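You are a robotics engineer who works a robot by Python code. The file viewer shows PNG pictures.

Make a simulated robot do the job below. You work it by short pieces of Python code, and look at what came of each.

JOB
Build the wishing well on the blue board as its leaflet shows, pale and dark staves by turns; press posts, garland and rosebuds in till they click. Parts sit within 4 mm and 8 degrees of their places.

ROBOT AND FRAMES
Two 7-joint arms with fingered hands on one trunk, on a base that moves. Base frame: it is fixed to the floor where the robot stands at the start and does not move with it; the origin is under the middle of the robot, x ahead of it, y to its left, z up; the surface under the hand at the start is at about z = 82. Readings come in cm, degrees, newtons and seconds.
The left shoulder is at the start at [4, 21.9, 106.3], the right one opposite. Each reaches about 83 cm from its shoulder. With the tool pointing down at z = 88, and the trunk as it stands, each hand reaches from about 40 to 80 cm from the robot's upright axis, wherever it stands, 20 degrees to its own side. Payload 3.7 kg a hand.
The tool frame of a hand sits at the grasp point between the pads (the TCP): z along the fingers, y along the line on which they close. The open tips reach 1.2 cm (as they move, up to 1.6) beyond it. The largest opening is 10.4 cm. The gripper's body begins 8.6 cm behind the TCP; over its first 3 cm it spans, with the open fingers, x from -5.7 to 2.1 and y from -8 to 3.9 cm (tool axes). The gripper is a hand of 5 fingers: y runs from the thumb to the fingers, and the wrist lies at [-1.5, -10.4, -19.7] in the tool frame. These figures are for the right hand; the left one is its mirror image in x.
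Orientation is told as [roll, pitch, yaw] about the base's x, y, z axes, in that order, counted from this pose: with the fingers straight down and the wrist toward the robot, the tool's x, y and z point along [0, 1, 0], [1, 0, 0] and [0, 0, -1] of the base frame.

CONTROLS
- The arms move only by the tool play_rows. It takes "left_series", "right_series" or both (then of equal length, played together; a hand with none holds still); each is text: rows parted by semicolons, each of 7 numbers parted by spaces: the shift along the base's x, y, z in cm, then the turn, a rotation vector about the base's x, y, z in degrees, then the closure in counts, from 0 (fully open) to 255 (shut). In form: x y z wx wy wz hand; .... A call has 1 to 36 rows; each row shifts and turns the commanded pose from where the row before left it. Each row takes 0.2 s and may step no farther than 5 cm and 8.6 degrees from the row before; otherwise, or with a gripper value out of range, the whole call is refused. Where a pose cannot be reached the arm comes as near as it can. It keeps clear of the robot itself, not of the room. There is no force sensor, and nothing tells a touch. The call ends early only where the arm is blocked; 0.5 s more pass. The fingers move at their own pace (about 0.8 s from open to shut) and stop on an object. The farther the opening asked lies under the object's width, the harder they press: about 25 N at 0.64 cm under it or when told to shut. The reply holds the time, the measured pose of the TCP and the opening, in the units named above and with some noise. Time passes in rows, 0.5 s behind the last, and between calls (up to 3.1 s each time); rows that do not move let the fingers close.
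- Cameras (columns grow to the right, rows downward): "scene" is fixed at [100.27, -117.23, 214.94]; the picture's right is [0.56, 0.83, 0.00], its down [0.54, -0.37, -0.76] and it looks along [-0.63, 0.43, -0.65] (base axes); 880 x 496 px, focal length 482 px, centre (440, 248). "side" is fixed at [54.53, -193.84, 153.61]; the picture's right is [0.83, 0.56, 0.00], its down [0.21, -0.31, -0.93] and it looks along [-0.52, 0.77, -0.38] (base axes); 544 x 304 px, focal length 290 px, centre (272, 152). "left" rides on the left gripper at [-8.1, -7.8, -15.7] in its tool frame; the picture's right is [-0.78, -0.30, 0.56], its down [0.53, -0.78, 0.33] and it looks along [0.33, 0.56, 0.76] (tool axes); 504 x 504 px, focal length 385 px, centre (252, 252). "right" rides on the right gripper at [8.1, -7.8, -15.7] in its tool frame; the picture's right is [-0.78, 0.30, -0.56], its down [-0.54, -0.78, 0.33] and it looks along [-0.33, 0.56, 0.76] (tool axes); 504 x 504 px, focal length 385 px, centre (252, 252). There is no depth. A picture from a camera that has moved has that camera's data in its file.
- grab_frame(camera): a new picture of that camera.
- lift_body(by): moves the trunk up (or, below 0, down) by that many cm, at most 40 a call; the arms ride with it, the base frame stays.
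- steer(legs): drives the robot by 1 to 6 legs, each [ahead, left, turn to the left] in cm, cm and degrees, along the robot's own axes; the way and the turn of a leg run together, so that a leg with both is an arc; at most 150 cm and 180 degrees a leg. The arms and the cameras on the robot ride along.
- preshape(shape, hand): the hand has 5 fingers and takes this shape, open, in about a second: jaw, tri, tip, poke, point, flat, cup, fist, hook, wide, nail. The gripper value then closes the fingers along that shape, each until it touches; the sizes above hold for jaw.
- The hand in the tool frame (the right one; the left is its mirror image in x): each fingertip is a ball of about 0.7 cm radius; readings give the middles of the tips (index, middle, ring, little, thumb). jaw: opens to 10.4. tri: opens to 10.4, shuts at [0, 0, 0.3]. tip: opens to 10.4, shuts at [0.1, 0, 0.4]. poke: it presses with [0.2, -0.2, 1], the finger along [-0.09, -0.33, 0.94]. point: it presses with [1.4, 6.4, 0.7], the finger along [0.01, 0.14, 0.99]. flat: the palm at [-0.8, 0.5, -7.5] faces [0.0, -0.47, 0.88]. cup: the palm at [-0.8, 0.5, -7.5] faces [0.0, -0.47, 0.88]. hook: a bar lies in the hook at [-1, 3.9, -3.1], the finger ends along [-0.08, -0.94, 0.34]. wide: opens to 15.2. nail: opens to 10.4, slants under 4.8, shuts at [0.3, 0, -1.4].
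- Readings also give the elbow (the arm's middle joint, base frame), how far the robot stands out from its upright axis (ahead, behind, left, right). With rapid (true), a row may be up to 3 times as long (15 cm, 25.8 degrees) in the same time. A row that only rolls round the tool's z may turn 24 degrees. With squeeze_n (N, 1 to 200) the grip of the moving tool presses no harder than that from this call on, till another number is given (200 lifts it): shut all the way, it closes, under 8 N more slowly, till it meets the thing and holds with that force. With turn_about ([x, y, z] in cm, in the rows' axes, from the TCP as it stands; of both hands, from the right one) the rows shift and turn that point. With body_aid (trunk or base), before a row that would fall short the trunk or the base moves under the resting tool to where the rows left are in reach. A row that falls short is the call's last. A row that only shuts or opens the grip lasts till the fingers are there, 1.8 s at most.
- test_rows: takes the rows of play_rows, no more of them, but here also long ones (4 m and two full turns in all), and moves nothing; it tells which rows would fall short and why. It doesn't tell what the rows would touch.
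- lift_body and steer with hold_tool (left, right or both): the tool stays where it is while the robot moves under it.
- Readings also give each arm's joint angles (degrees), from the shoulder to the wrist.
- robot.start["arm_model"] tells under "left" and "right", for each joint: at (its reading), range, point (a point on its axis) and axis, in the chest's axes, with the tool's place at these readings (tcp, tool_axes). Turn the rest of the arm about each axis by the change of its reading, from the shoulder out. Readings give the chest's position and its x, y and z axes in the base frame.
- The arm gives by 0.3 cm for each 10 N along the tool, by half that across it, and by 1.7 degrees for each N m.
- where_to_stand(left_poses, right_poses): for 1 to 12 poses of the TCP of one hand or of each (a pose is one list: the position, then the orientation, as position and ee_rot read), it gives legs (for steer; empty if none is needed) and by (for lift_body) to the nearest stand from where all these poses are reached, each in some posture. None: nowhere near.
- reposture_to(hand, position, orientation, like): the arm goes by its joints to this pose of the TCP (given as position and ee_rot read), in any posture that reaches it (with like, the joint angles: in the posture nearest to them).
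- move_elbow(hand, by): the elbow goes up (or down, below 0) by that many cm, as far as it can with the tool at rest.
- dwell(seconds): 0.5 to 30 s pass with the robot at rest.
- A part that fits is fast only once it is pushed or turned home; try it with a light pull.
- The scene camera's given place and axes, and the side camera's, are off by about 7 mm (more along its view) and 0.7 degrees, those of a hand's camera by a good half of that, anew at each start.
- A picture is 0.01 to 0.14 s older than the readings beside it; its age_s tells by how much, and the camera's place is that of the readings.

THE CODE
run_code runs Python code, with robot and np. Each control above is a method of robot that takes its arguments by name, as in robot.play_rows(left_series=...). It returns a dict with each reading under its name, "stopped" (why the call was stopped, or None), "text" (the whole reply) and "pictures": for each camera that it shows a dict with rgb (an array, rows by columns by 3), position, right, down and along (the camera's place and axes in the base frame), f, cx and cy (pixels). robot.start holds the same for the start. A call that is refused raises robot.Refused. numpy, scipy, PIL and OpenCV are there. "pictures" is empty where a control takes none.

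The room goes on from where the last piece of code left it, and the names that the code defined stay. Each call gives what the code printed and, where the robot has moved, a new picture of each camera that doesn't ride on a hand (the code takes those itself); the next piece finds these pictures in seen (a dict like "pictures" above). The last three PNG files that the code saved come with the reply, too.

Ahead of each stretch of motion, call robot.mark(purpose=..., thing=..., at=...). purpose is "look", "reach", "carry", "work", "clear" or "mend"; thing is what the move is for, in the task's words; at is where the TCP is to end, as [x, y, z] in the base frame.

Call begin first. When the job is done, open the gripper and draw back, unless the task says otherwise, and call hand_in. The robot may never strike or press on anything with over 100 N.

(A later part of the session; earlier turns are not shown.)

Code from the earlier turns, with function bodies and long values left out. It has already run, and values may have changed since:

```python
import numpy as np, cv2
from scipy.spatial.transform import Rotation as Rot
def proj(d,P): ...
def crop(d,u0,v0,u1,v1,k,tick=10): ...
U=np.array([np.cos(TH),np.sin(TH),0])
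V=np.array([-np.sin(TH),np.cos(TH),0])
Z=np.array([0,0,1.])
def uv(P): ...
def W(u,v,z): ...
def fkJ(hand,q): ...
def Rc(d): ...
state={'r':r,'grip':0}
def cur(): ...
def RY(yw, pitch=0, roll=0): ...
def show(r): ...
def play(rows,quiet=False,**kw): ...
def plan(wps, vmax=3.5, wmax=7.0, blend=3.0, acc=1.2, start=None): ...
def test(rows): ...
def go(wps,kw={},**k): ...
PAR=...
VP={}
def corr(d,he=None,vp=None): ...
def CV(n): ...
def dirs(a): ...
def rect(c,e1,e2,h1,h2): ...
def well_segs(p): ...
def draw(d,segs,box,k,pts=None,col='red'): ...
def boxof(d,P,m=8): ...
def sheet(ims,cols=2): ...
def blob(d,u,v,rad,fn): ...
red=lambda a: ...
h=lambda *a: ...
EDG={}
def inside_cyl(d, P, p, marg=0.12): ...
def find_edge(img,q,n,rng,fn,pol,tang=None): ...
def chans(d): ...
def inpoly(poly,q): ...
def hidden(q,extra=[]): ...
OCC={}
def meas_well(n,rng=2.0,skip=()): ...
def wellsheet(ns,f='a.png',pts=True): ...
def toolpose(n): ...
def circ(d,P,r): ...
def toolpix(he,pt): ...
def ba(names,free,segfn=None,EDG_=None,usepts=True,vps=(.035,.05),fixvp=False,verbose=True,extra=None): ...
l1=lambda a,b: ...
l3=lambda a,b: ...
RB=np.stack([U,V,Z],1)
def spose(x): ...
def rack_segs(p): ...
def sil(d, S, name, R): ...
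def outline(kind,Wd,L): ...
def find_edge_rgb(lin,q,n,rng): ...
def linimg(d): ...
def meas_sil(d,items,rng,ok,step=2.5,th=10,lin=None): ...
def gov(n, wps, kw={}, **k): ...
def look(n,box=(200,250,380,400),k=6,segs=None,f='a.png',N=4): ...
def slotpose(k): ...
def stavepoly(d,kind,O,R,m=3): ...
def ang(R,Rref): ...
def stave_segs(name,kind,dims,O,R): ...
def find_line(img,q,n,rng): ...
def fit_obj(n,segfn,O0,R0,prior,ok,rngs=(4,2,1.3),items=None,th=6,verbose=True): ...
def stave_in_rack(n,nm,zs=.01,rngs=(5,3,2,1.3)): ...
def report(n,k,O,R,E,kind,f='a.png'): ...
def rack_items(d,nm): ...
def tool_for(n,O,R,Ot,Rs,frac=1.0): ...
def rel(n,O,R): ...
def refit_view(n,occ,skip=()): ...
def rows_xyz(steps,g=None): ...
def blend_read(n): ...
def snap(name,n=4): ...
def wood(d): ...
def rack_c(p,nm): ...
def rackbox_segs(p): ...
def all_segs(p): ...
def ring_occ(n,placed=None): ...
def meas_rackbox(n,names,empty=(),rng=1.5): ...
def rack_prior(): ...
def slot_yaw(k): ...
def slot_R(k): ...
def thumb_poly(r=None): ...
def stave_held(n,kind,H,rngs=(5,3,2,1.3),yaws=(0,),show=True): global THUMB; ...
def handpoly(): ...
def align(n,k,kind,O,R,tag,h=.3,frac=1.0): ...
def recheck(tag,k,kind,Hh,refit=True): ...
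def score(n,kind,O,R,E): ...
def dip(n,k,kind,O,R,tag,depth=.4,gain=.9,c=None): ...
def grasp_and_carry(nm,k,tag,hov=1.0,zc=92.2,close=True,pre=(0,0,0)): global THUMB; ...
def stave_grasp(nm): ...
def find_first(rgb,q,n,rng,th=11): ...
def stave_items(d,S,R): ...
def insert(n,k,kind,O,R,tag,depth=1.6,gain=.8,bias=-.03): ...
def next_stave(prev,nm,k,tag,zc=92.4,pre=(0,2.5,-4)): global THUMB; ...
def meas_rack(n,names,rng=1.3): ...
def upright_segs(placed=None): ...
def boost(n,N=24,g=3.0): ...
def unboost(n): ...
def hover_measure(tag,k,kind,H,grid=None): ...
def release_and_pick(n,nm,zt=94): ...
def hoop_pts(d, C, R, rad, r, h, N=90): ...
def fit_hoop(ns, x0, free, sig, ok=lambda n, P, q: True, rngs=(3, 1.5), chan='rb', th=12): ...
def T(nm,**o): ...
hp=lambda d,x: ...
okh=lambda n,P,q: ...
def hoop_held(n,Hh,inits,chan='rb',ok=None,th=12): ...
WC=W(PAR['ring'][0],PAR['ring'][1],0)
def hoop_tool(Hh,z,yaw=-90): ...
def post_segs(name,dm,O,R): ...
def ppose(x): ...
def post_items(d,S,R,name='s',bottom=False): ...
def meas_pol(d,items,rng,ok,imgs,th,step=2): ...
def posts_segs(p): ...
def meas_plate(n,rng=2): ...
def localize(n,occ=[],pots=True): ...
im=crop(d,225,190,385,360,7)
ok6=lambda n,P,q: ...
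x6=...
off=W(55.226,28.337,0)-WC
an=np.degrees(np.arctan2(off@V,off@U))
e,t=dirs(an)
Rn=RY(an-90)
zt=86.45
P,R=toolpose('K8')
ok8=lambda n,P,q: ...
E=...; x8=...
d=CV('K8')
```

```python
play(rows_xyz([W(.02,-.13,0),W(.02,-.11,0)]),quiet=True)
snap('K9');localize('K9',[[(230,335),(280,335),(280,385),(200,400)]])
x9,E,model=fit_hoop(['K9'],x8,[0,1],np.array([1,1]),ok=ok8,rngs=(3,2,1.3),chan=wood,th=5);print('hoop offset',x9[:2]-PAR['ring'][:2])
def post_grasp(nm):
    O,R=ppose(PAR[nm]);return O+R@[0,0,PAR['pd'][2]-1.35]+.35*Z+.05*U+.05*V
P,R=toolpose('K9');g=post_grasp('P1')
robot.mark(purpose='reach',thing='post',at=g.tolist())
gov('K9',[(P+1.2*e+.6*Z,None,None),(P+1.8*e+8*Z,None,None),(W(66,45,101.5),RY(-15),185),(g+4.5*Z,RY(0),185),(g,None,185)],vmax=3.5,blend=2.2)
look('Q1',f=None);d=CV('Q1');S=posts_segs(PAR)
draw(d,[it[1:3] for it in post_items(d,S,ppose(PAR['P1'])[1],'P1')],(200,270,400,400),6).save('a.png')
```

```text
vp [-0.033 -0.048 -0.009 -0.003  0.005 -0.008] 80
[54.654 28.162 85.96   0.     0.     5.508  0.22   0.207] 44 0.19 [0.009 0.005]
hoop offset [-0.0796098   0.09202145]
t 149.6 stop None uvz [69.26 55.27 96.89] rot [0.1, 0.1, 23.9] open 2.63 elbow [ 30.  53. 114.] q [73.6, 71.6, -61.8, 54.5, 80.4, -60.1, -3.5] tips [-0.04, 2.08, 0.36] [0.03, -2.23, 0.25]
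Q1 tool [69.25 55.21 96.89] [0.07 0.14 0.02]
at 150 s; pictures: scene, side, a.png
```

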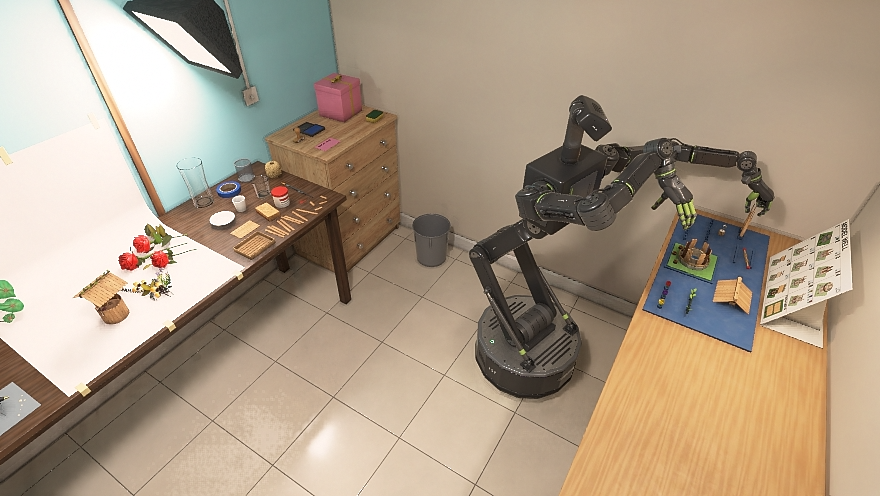

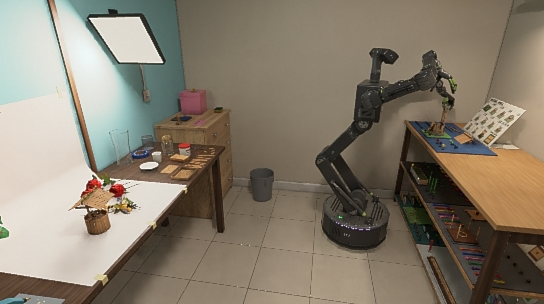

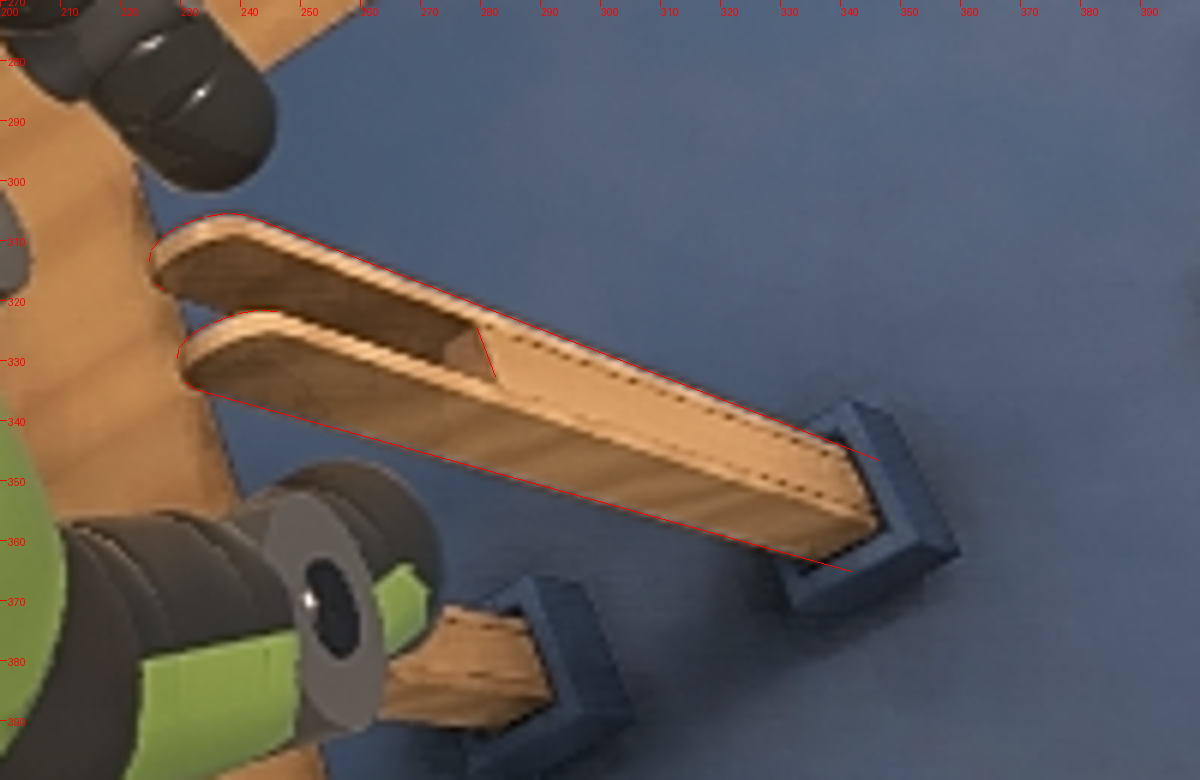

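```python
play([[0,0,0,0,0,0,255]],squeeze_n=8)
look('Q1c',f=None)
def post_items2(d,S,R,bottom=True):
    out=[]
    for key,(A,B) in S.items():
        c=R.T@(d['position']-(A+B)/2);c/=np.linalg.norm(c)
        if key[1]=='v':
            if key[2:]==(1,-1): out.append((key,A,B,R@[.7,-.7,0],('any',0,1)))
            if key[2:]==(-1,1): out.append((key,A,B,R@[-.7,.7,0],('any',0,1)))
            if key[2:]==(-1,-1): out.append((key,A,B,R@[.7,-.7,0],('red',1,.7)))
        elif key[1]=='arc':
            nl=np.array([0,np.cos(np.radians(key[4])),np.sin(np.radians(key[4]))])
            if c@nl>.3: side=key[2]*(1 if key[3]==0 else -1);out.append((key,A,B,R@nl,('red',-side,.8)))
        elif key[1]=='fork' and key[2]==-1: out.append((key,A,B,R[:,2],('red',-1,1)))
        elif bottom and key[1] in('bu','bv') and key[2]==-1: out.append((key,A,B,-R[:,2],('first',0,1.4)))
    return out
def post_thumb(): return [thumb_poly()]
def post_in_rack(n,nm):
    O0,R0=ppose(PAR[nm]);tp=thumb_poly()
    O,R,E=fit_obj(n,lambda O,R:post_segs('s',PAR['pd'],O,R),O0,R0,lambda O,R:np.r_[(O-O0)/[.08,.08,.02],ang(R,RB)/[2,2,4]],lambda P,q:P[2]>85.3 and not inpoly(tp,q),rngs=(4,2,1.3),items=lambda d,S,R:post_items2(d,S,R,False),th=8)
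    print('in rack',uv(O).round(2),ang(R,RB).round(1));d=CV(n)
    state['im']=draw(d,[it[1:3] for it in post_items2(d,post_segs('s',PAR['pd'],O,R),R)],(210,285,370,385),5.5,[e[1:3] for e in E]);return rel(n,O,R)
HP=post_in_rack('Q1c','P1');print(HP[0].round(2),(HP[0]+HP[1]@[0,0,13.6]).round(2));state['im'].save('a.png')
```

```text
t 151.1 stop None uvz [69.27 55.26 96.91] rot [0.1, 0.1, 23.9] open 0.57 elbow [ 30.  53. 114.] q [73.6, 71.6, -61.8, 54.6, 80.4, -60.1, -3.4] tips [-0.12, 0.89, 0.4] [-0.01, -1.12, 0.27]
Q1c tool [69.26 55.2  96.91] [0.07 0.11 0.01]
fit 78 med 0.07 sd [0.02 0.06 0.02 0.3  0.11 0.92]
in rack [69.06 55.12 82.98] [ 0.1  0.5 -2.9]
[-0.1  -0.17 13.93] [-0.11 -0.09  0.33]
at 151 s; pictures: scene, side, a.png
```

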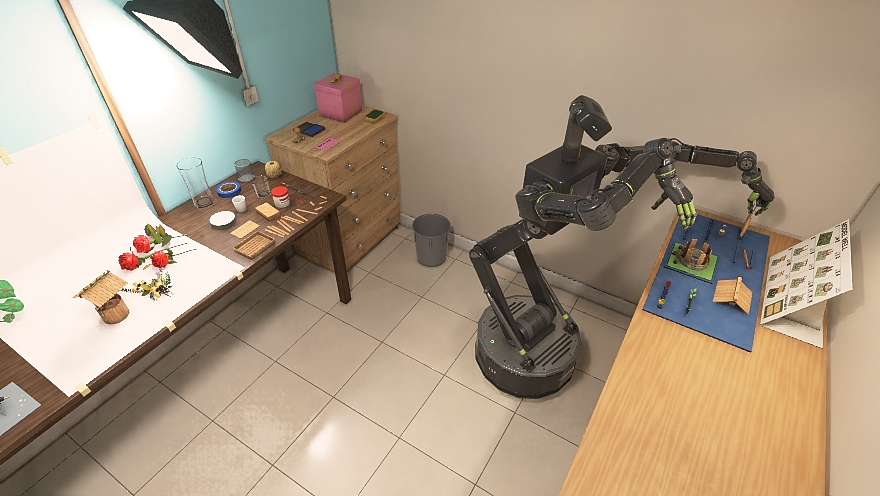

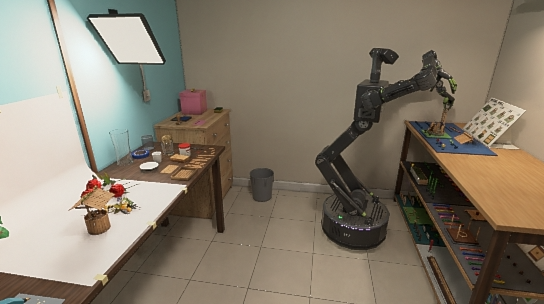

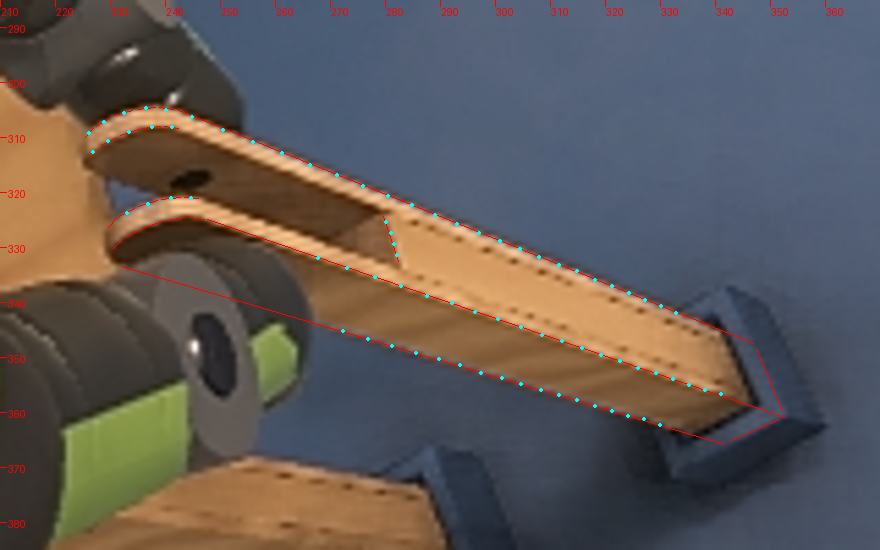

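```python
RW=np.stack([*dirs(PAR['ring'][2]),Z],1)
def carry_post(n,HP,k,pre=(0,0,-2)):
    P,R=toolpose(n);c=slotpose(k)[0];O,Rs=P+R@HP[0],R@HP[1]@Rot.from_rotvec(np.radians(pre)).as_matrix()
    Pt,Rt=tool_for(n,O,Rs,c+(91.9-c[2])*Z,RW);zt=Pt[2]+1.2
    robot.mark(purpose='carry',thing='post',at=(Pt-8.1*Z).tolist())
    gov(n,[(P+2.5*Z,None,None),([P[0],P[1],zt],None,None),([Pt[0],Pt[1],zt],Rt,None),(Pt,None,None)],vmax=3.2,blend=3,acc=.9)
def post_held(n,HP,grid=[(0,0,0)],rngs=(5,3,2,1.3),ok=None,bottom=True):
    Pt,Rt=toolpose(n);Op,Rp=Pt+Rt@HP[0],Rt@HP[1];pl=Rp.T@(Pt+Rt@[0,0,.35]-Op);pin=Op+Rp@pl;tp=thumb_poly();best=None;d=CV(n)
    pr=lambda O,R:np.r_[Rp.T@(O+R@pl-pin)/[.12,.1,.05],ang(R,Rp)/[3,3,10]]
    for g in grid:
        R0=Rp@Rot.from_rotvec(np.radians(g)).as_matrix()
        O,R,E=fit_obj(n,lambda O,R:post_segs('s',PAR['pd'],O,R),pin-R0@pl,R0,pr,lambda P,q:not inpoly(tp,q) and (ok is None or ok(P,q)),rngs=rngs,items=lambda d,S,R:post_items2(d,S,R,bottom),th=8,verbose=False)
        S=post_segs('s',PAR['pd'],O,R);q=proj(d,np.array([S[e[0]] for e in E]));t=q[:,1]-q[:,0];t/=np.linalg.norm(t,axis=1)[:,None];o=np.array([e[1:3] for e in E])-q[:,0]
        sc=np.exp(-((t[:,0]*o[:,1]-t[:,1]*o[:,0])/.5)**2).sum()
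        if best is None or sc>best[0]: best=(sc,O,R,E,pr(O,R))
    print('score',best[0].round(1),len(best[3]),best[4].round(1));return best[1:4]
def postpoly(d,O,R,m=3):
    q=proj(d,np.array([O+R@[a*.55,b*.48,z] for a in(-1,1) for b in(-1,1) for z in(0,15)]));q=np.concatenate([q+o for o in ([m,0],[-m,0],[0,m],[0,-m])]);return cv2.convexHull(q.astype(np.float32))[:,0].tolist()
def post_report(n,k,O,R,E=[],f='a.png',box=(210,280,400,400)):
    c=slotpose(k)[0];print('foot rel hole',(RW.T@(O-c)).round(2),'angles',ang(R,RW).round(1));d=CV(n);ws=well_segs(PAR)
    state['im2']=draw(d,[it[1:3] for it in post_items2(d,post_segs('s',PAR['pd'],O,R),R)]+[ws['slot',k,j] for j in range(4)],box,7,[e[1:3] for e in E])
    if f: state['im2'].save(f)
def localize(n,occ=[],ringtoo=False):
    OCC[n]=ring_occ(n)+occ+[handpoly()]
    for rng in (2.5,1.3):
        meas_plate(n,rng);ba([n],[],usepts=False,verbose=False,vps=(.06,.04))
    print('vp',VP[n].round(3),len(EDG[n]))
POSTS=[]
def post_look(n,HP,k,grid=[(0,0,0)],**kw):
    snap(n,6);O,R,E=post_held(n,HP,grid,**kw);Hh=rel(n,O,R);d=CV(n)
    localize(n,[postpoly(d,O,R)]+[postpoly(d,slotpose(j)[0]-1.7*Z,RW,5) for j in POSTS]);Pt,Rt=toolpose(n);O,R=Pt+Rt@Hh[0],Rt@Hh[1];post_report(n,k,O,R,E);return O,R,Hh
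carry_post('Q1c',HP,9)
PG=[(a,b,c) for a in (-1.5,0,1.5) for b in (-2,0,2,4) for c in (-3,)]
O,R,HP1=post_look('Q1h',HP,9,PG)
```

```text
t 155.1 stop None uvz [ 54.69  23.71 105.78] rot [0.2, -0.5, 29.0] open 0.54 elbow [ 34.  50. 116.] q [83.4, 62.3, -63.0, 118.0, 60.3, -98.7, 67.9] tips [-0.12, 0.89, 0.4] [-0.01, -1.12, 0.27]
score 91.7 103 [ 0.1 -0.2  0.1 -0.1  0.3  0.1]
vp [-0.015  0.038  0.058  0.011  0.005  0.002] 91
foot rel hole [-0.24  0.04  6.41] angles [-0.1  0.9  2.8]
at 155 s; pictures: scene, side, a.png
```

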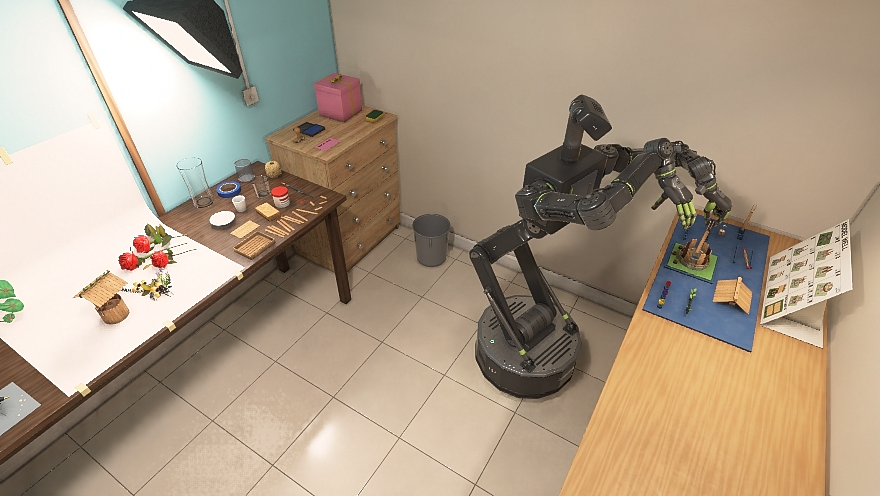

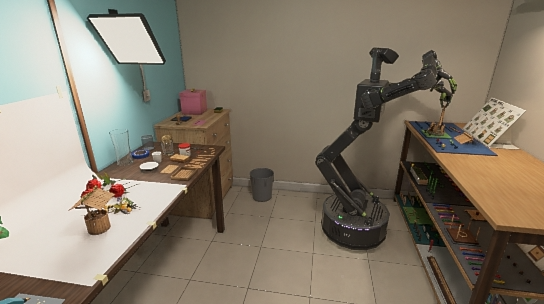

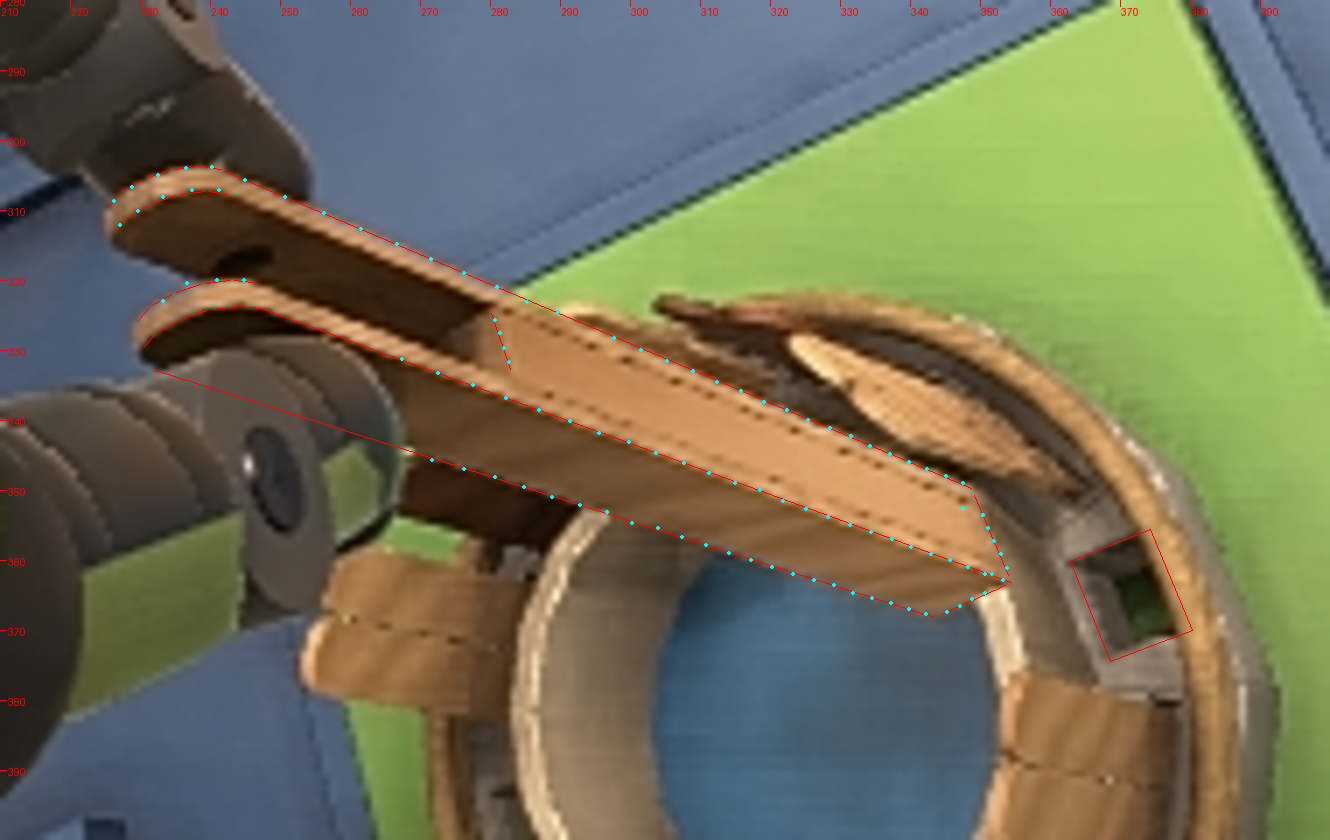

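```python
def post_align(n,O,R,k,h,dv=0):
    c=slotpose(k)[0];Pt,Rt=tool_for(n,O,R,c+h*Z+dv*V,RW);P=toolpose(n)[0]
    gov(n,[([Pt[0],Pt[1],P[2]-min(1.5,(P[2]-Pt[2])*.5)],Rt,None),(Pt,None,None)],vmax=1.6,blend=.7,acc=.8)
post_align('Q1h',O,R,9,1.1,.03)
O,R,HP1b=post_look('Q1i',HP1,9,rngs=(2,1.3))
Pt,Rt=toolpose('Q1i');post_report('Q1i',9,Pt+Rt@HP1[0],Rt@HP1[1],f=None)
```

```text
t 156.6 stop None uvz [ 54.82  23.45 100.56] rot [-0.1, -1.4, 26.4] open 0.54 elbow [ 32.  51. 114.] q [79.8, 65.8, -69.0, 120.9, 55.8, -89.2, 69.5] tips [-0.12, 0.89, 0.4] [-0.01, -1.12, 0.27]
score 91.9 104 [ 0.  -0.  -0.1 -0.   0.  -0. ]
vp [-0.012  0.071  0.038  0.012  0.001  0.008] 86
foot rel hole [ 0.04 -0.09  1.11] angles [-0.3  0.  -0.1]
foot rel hole [ 0.06 -0.09  1.11] angles [-0.3 -0.   0.2]
at 157 s; pictures: scene, side, a.png
```

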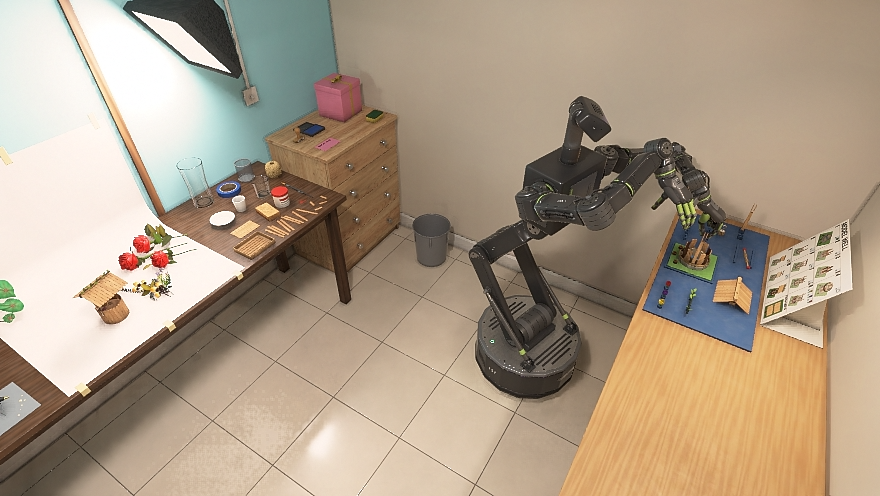

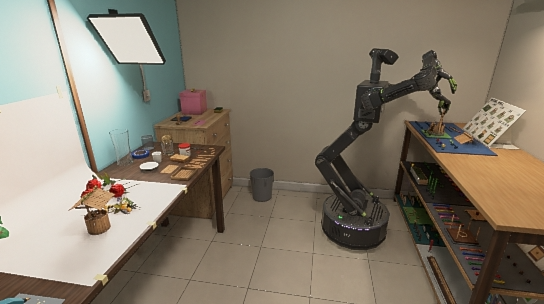

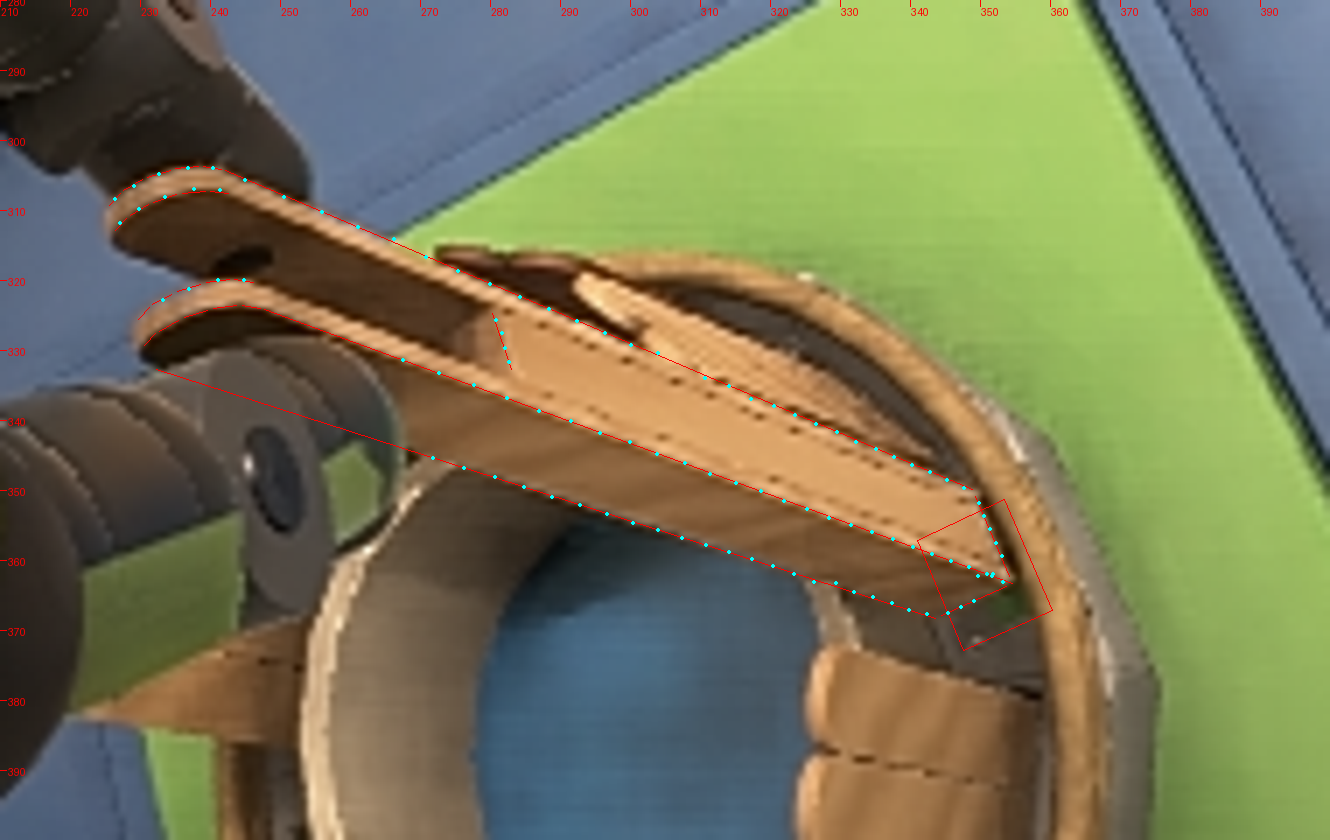

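```python
import inspect
print(uv(O),ang(R,RW),slotpose(9)[0],uv(slotpose(9)[0]))
print({k:v for k,v in state['r'].items() if k not in('pictures','text')})
state['im2'].save('a.png')
```

```text
[54.79452664 23.35505701 86.62527177] [-0.27710047  0.03022014 -0.10671022] [40.48034593 43.69179075 85.51996666] [54.75168844 23.44959696 85.51996666]
{'stopped': None, 't': 156.6, 'left_position': [40.54, 43.72, 100.56], 'left_ee_rot': [-0.1, -1.4, 26.4], 'left_opening': 0.54, 'left_shape': 'tip', 'left_fingertips': [[-0.12, 0.89, 0.4], [0.88, -0.19, -5.79], [2.5, -0.38, -6.64], [3.72, -0.58, -7.12], [-0.01, -1.12, 0.27]], 'left_joint angles': [79.8, 65.8, -69.0, 120.9, 55.8, -89.2, 69.5], 'left_elbow': [8.81, 59.38, 113.8], 'right_position': [39.17, 14.22, 121.05], 'right_ee_rot': [0.0, 0.1, 7.9], 'right_opening': 10.37, 'right_shape': 'jaw', 'right_fingertips': [[0.58, 5.8, 0.26], [-1.08, 5.92, 0.41], [-2.77, 5.93, 0.07], [-4.31, 5.66, -1.85], [0.04, -5.91, 0.18]], 'right_joint angles': [117.4, 15.1, -72.6, 98.0, -97.4, 105.9, -99.6], 'right_elbow': [32.07, -16.12, 130.72], "left joints allow a turn about the tool's z of": [220.0, -120.0], 'trunk travel left (down, up)': [-39.8, 7.3], 'robot x, y, heading': [-2.75, 7.24, 8.0], 'stands out': [52.0, 34.7, 57.4, 34.5], 'chest position': [-2.68, 7.7, 115.77], 'chest axes': [[0.9906, 0.1369, -0.002], [-0.1369, 0.9906, -0.0015], [0.0018, 0.0018, 1.0]]}
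at 157 s; pictures: a.png
```

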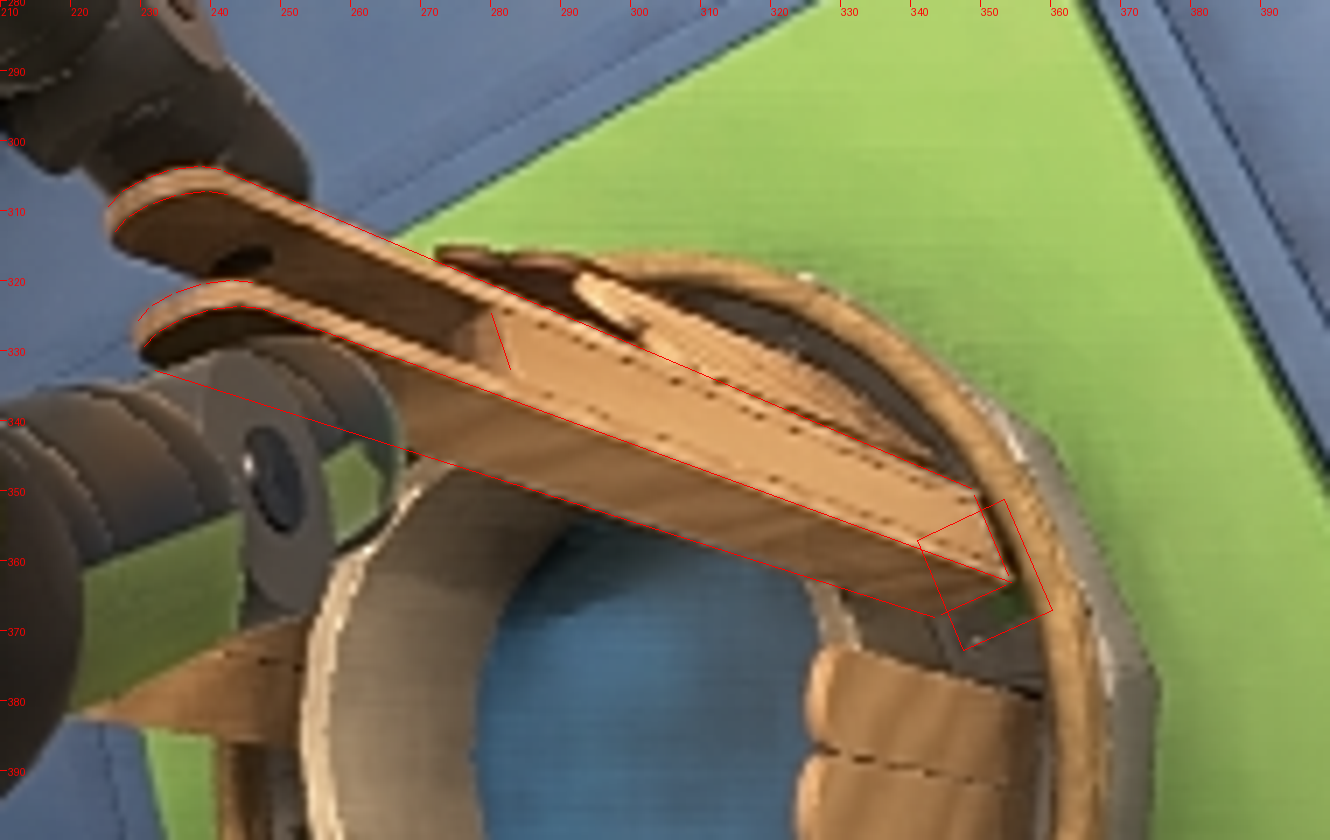

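```python
c9=slotpose(9)[0]
robot.mark(purpose='carry',thing='post',at=W(54.76,23.54,97.75).tolist())
play(rows_xyz([-.05*U+.08*V-.3*Z,-.02*U+.02*V-.5*Z,-.5*Z,-.45*Z]))
O,R,Hh=post_look('Q1j',HP1b,9,bottom=False)
print(uv(toolpose('Q1j')[0]),Hh[0],HP1b[0],ang(Hh[1],HP1b[1]))
```

```text
t 158.0 stop None uvz [54.85 23.5  98.76] rot [-0.1, -1.4, 26.4] open 0.54 elbow [ 32.  51. 113.] q [77.5, 66.2, -69.9, 121.4, 53.7, -87.3, 70.5] tips [-0.12, 0.89, 0.4] [-0.01, -1.12, 0.27]
score 75.9 88 [-0.  -0.1 -0.   0.1 -0.  -0. ]
vp [-0.059  0.069  0.019  0.009  0.007  0.008] 87
foot rel hole [ 0.02  0.03 -0.61] angles [ 0.2 -0.1 -0.3]
[54.79902529 23.58891165 98.84041044] [-0.06482687 -0.38201146 13.92550663] [-0.15368765 -0.41244365 13.92348764] [ 0.430962   -0.11499866 -0.20939537]
at 158 s; pictures: scene, side, a.png
```

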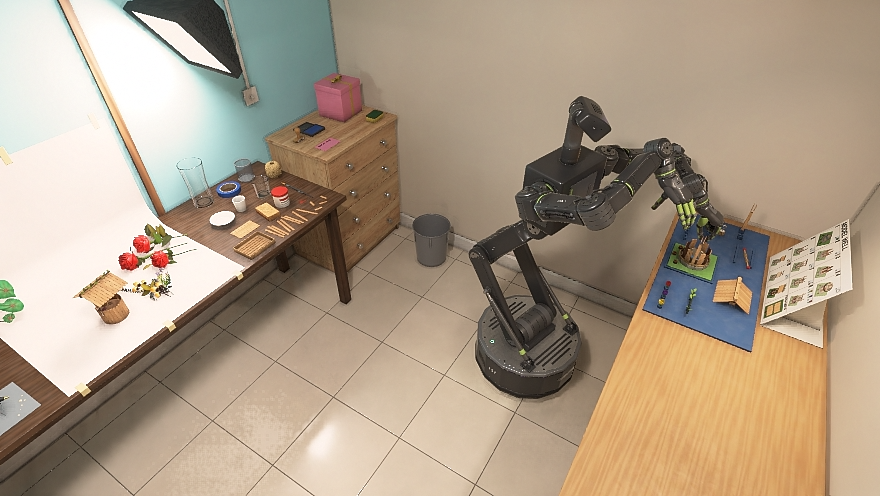

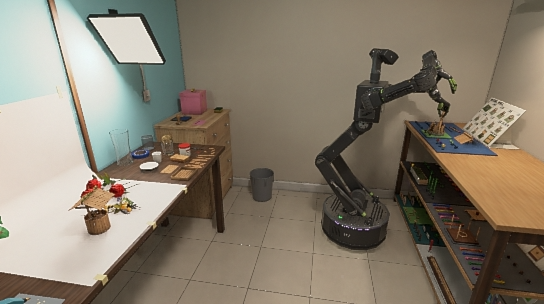

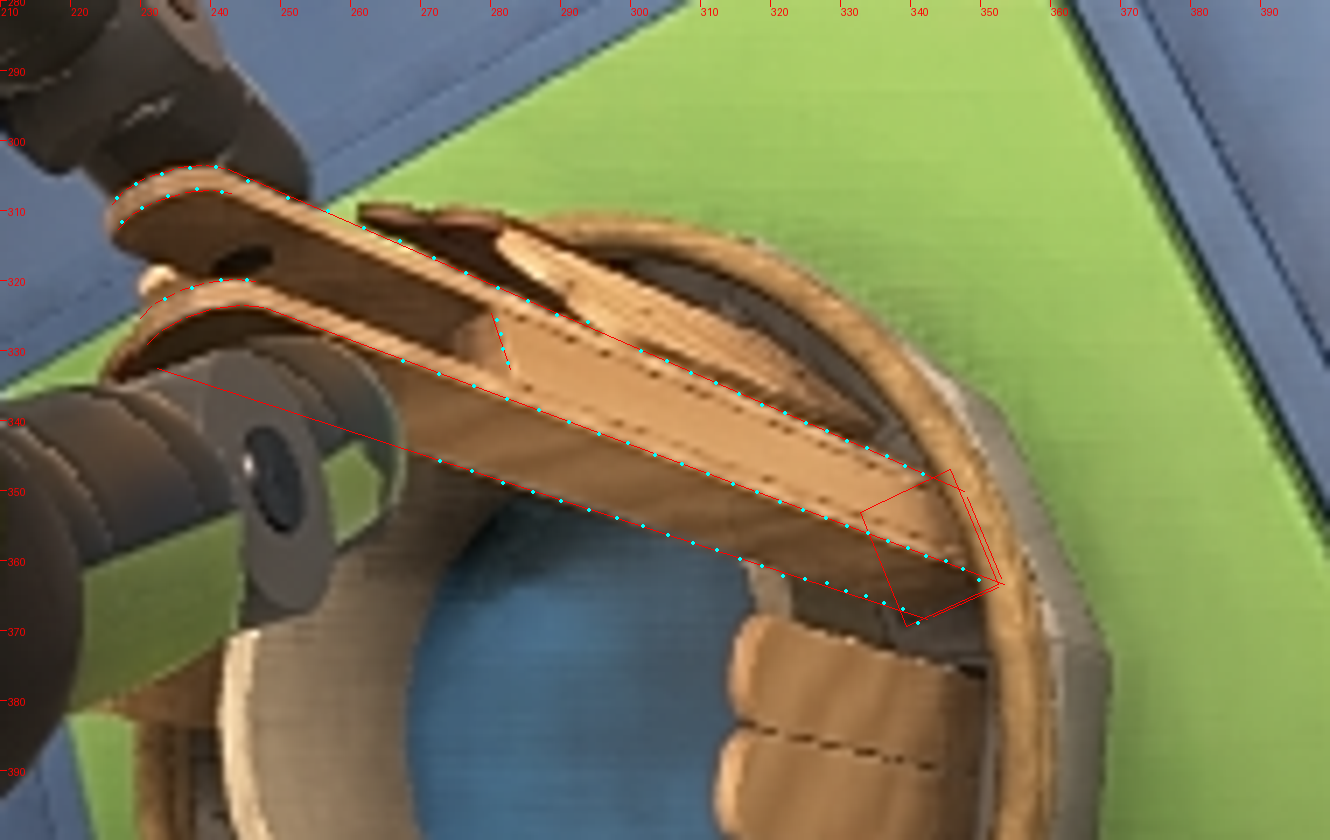

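```python
robot.mark(purpose='work',thing='post',at=W(54.78,23.56,97.5).tolist())
play(rows_xyz([-.01*U-.3*Z,-.01*U-.01*V-.35*Z,-.01*U-.01*V-.3*Z,-.2*Z,-.15*Z]),squeeze_n=15)
O,R,Hh=post_look('Q1k',Hh,9,bottom=False)
print(uv(toolpose('Q1k')[0]),Hh[0],HP1b[0],ang(Hh[1],HP1b[1]))
```

```text
t 159.3 stop None uvz [54.8  23.66 97.75] rot [-0.3, -1.8, 26.5] open 0.52 elbow [ 32.  51. 113.] q [76.0, 66.5, -70.4, 121.7, 52.0, -86.0, 71.3] tips [-0.02, 0.94, 0.42] [-0.11, -1.02, 0.31]
score 72.3 82 [ 0.4  0.5  0.3 -0.   0.2  0.2]
vp [ 0.034 -0.038  0.041  0.003 -0.     0.002] 85
foot rel hole [ 0.02  0.04 -1.63] angles [-0.1  0.   1.8]
[54.78465099 23.62803969 97.80850805] [-0.05353077 -0.43367757 13.90952481] [-0.15368765 -0.41244365 13.92348764] [0.29629616 0.34268342 1.82389557]
at 159 s; pictures: scene, side, a.png
```

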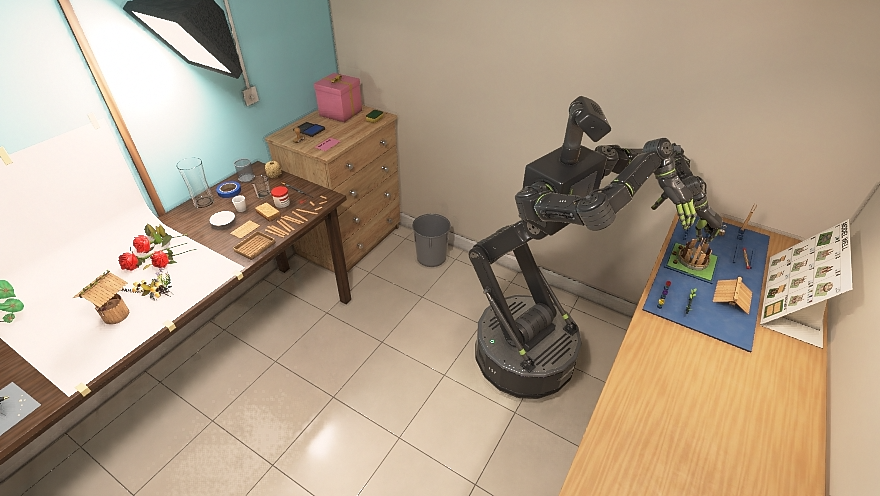

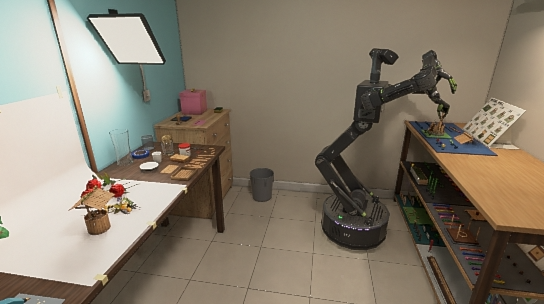

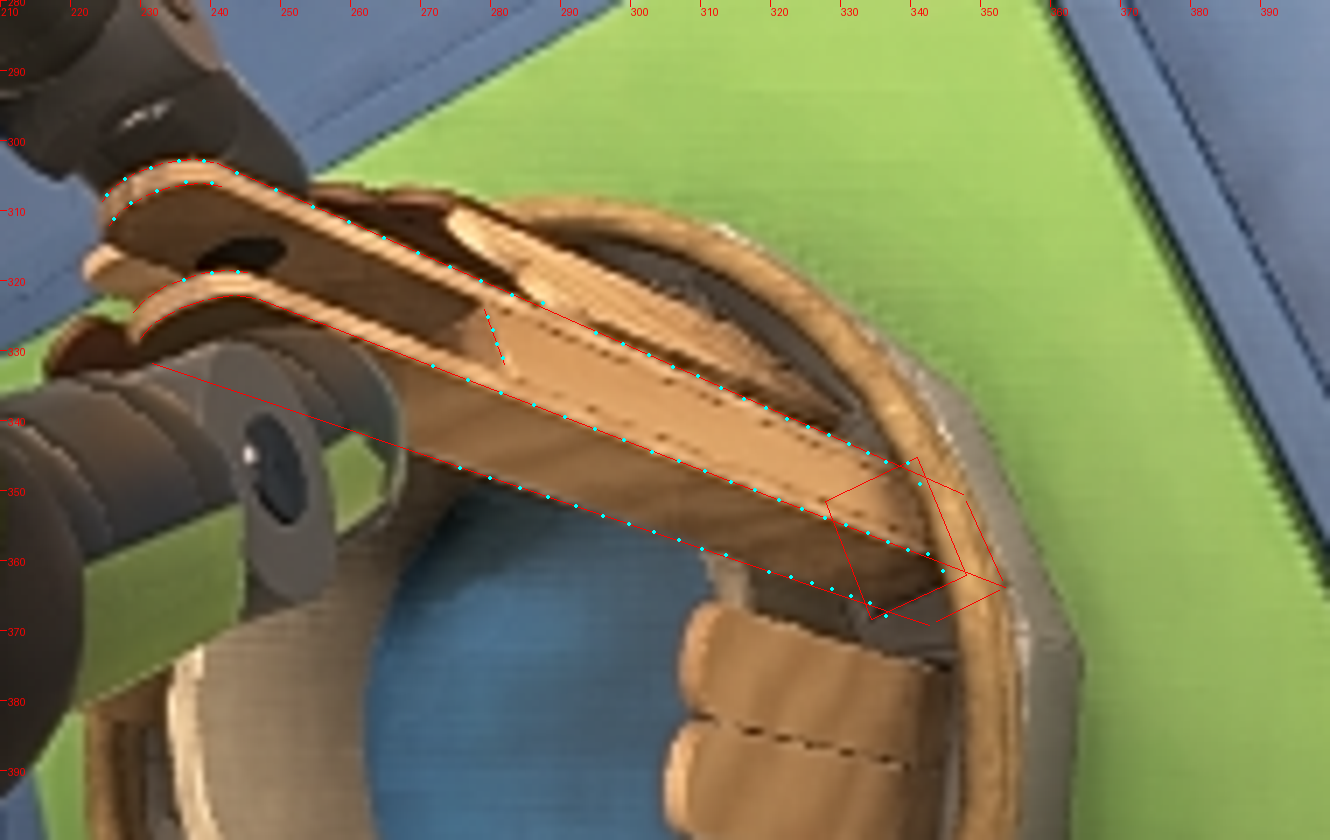

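```python
play(rows_xyz([-.15*Z,-.15*Z]))
O,R,Hh=post_look('Q1l',Hh,9,bottom=False)
print(uv(toolpose('Q1l')[0]),Hh[0],HP1b[0],ang(Hh[1],HP1b[1]))
```

```text
t 160.0 stop None uvz [54.8  23.67 97.71] rot [-0.3, -2.0, 26.5] open 0.52 elbow [ 32.  51. 113.] q [75.8, 66.6, -70.4, 121.6, 51.8, -85.7, 71.4] tips [-0.02, 0.94, 0.42] [-0.11, -1.02, 0.31]
score 74.0 84 [ 0.2  0.2  0.1 -0.   0.1  0. ]
vp [ 0.04  -0.051  0.054 -0.    -0.004  0.001] 85
foot rel hole [ 0.01  0.03 -1.67] angles [-0.2  0.2  2. ]
[54.79756368 23.60639742 97.75682554] [-0.04097146 -0.47379282 13.90256265] [-0.15368765 -0.41244365 13.92348764] [0.24886299 0.62722244 1.98070211]
at 160 s; pictures: scene, side, a.png
```

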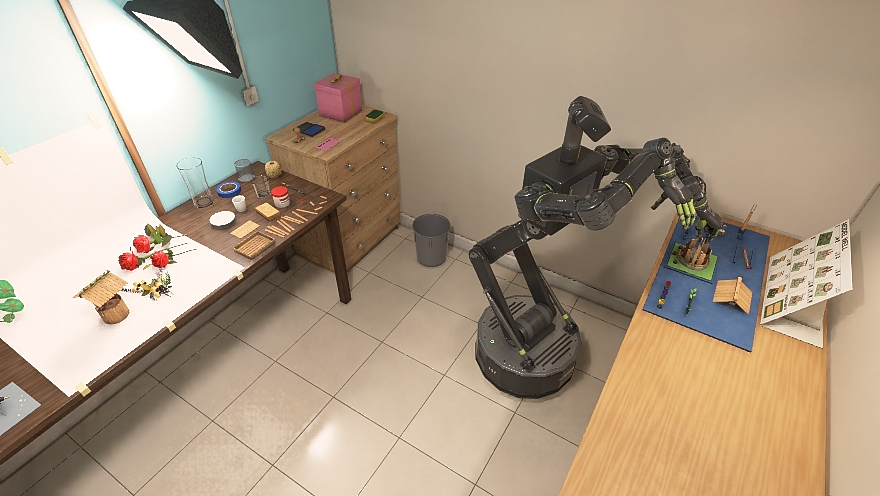

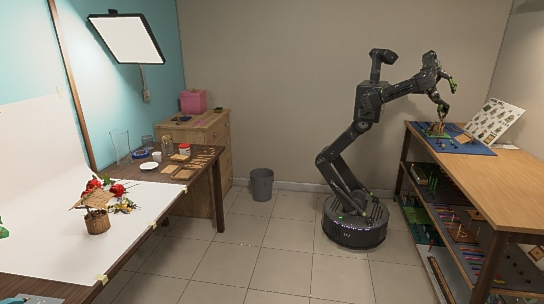

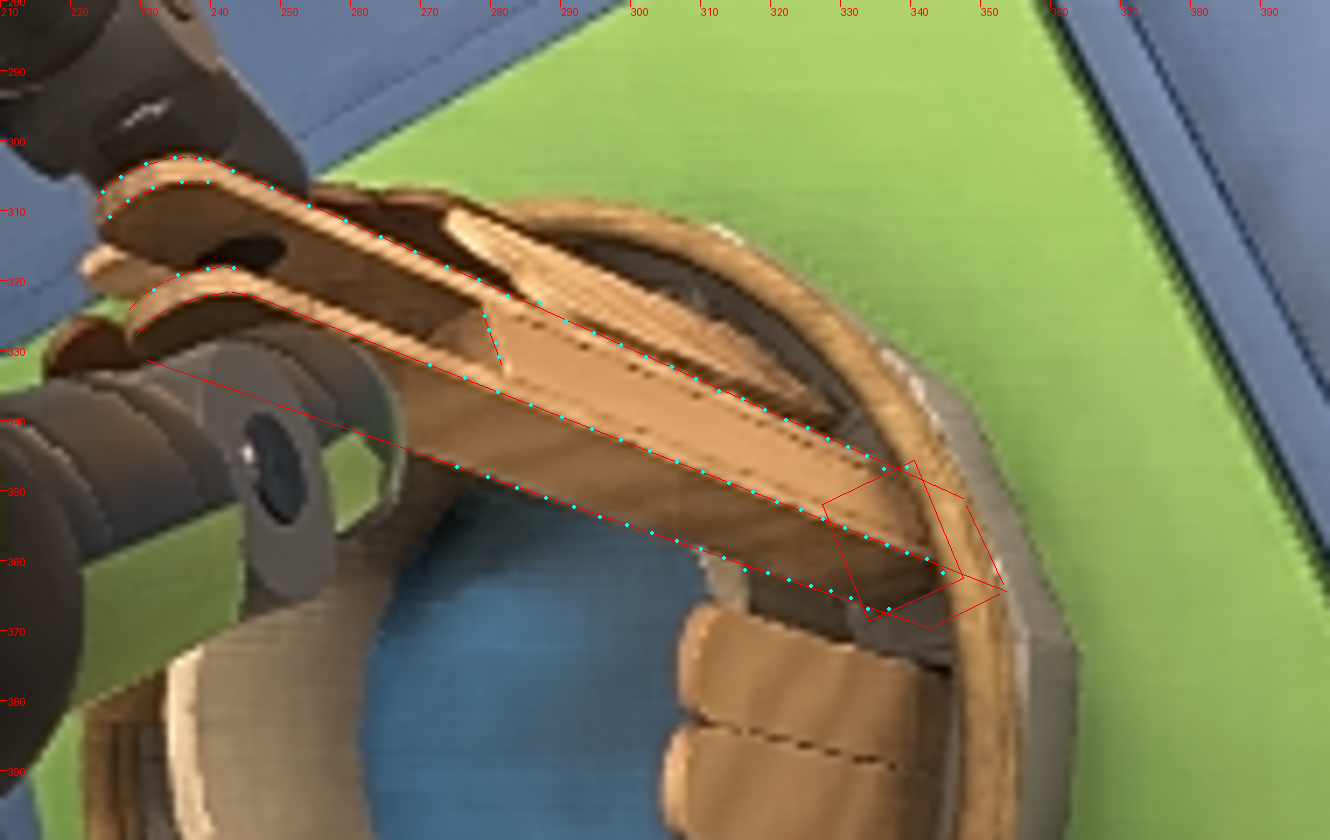

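```python
play(rows_xyz([.25*Z,.3*Z,.2*Z]))
O,R,Hh=post_look('Q1m',Hh,9,bottom=False)
print(uv(toolpose('Q1m')[0]),Hh[0],HP1b[0],ang(Hh[1],HP1b[1]))
```

```text
t 160.8 stop None uvz [54.79 23.7  97.75] rot [-0.2, -1.4, 26.5] open 0.54 elbow [ 32.  51. 113.] q [76.1, 66.3, -70.2, 121.6, 52.4, -86.5, 71.1] tips [-0.02, 0.94, 0.42] [-0.11, -1.02, 0.31]
score 71.4 81 [-0.4 -0.5 -0.3  0.1 -0.3 -0. ]
vp [-0.057  0.026  0.069  0.011  0.01   0.003] 87
foot rel hole [ 0.05  0.06 -1.57] angles [ 0.2 -0.3  1.9]
[54.77097616 23.61544991 97.86833287] [-0.04781323 -0.33998774 13.9188103 ] [-0.15368765 -0.41244365 13.92348764] [ 0.45913888 -0.1532574   1.85915875]
at 161 s; pictures: scene, side, a.png
```

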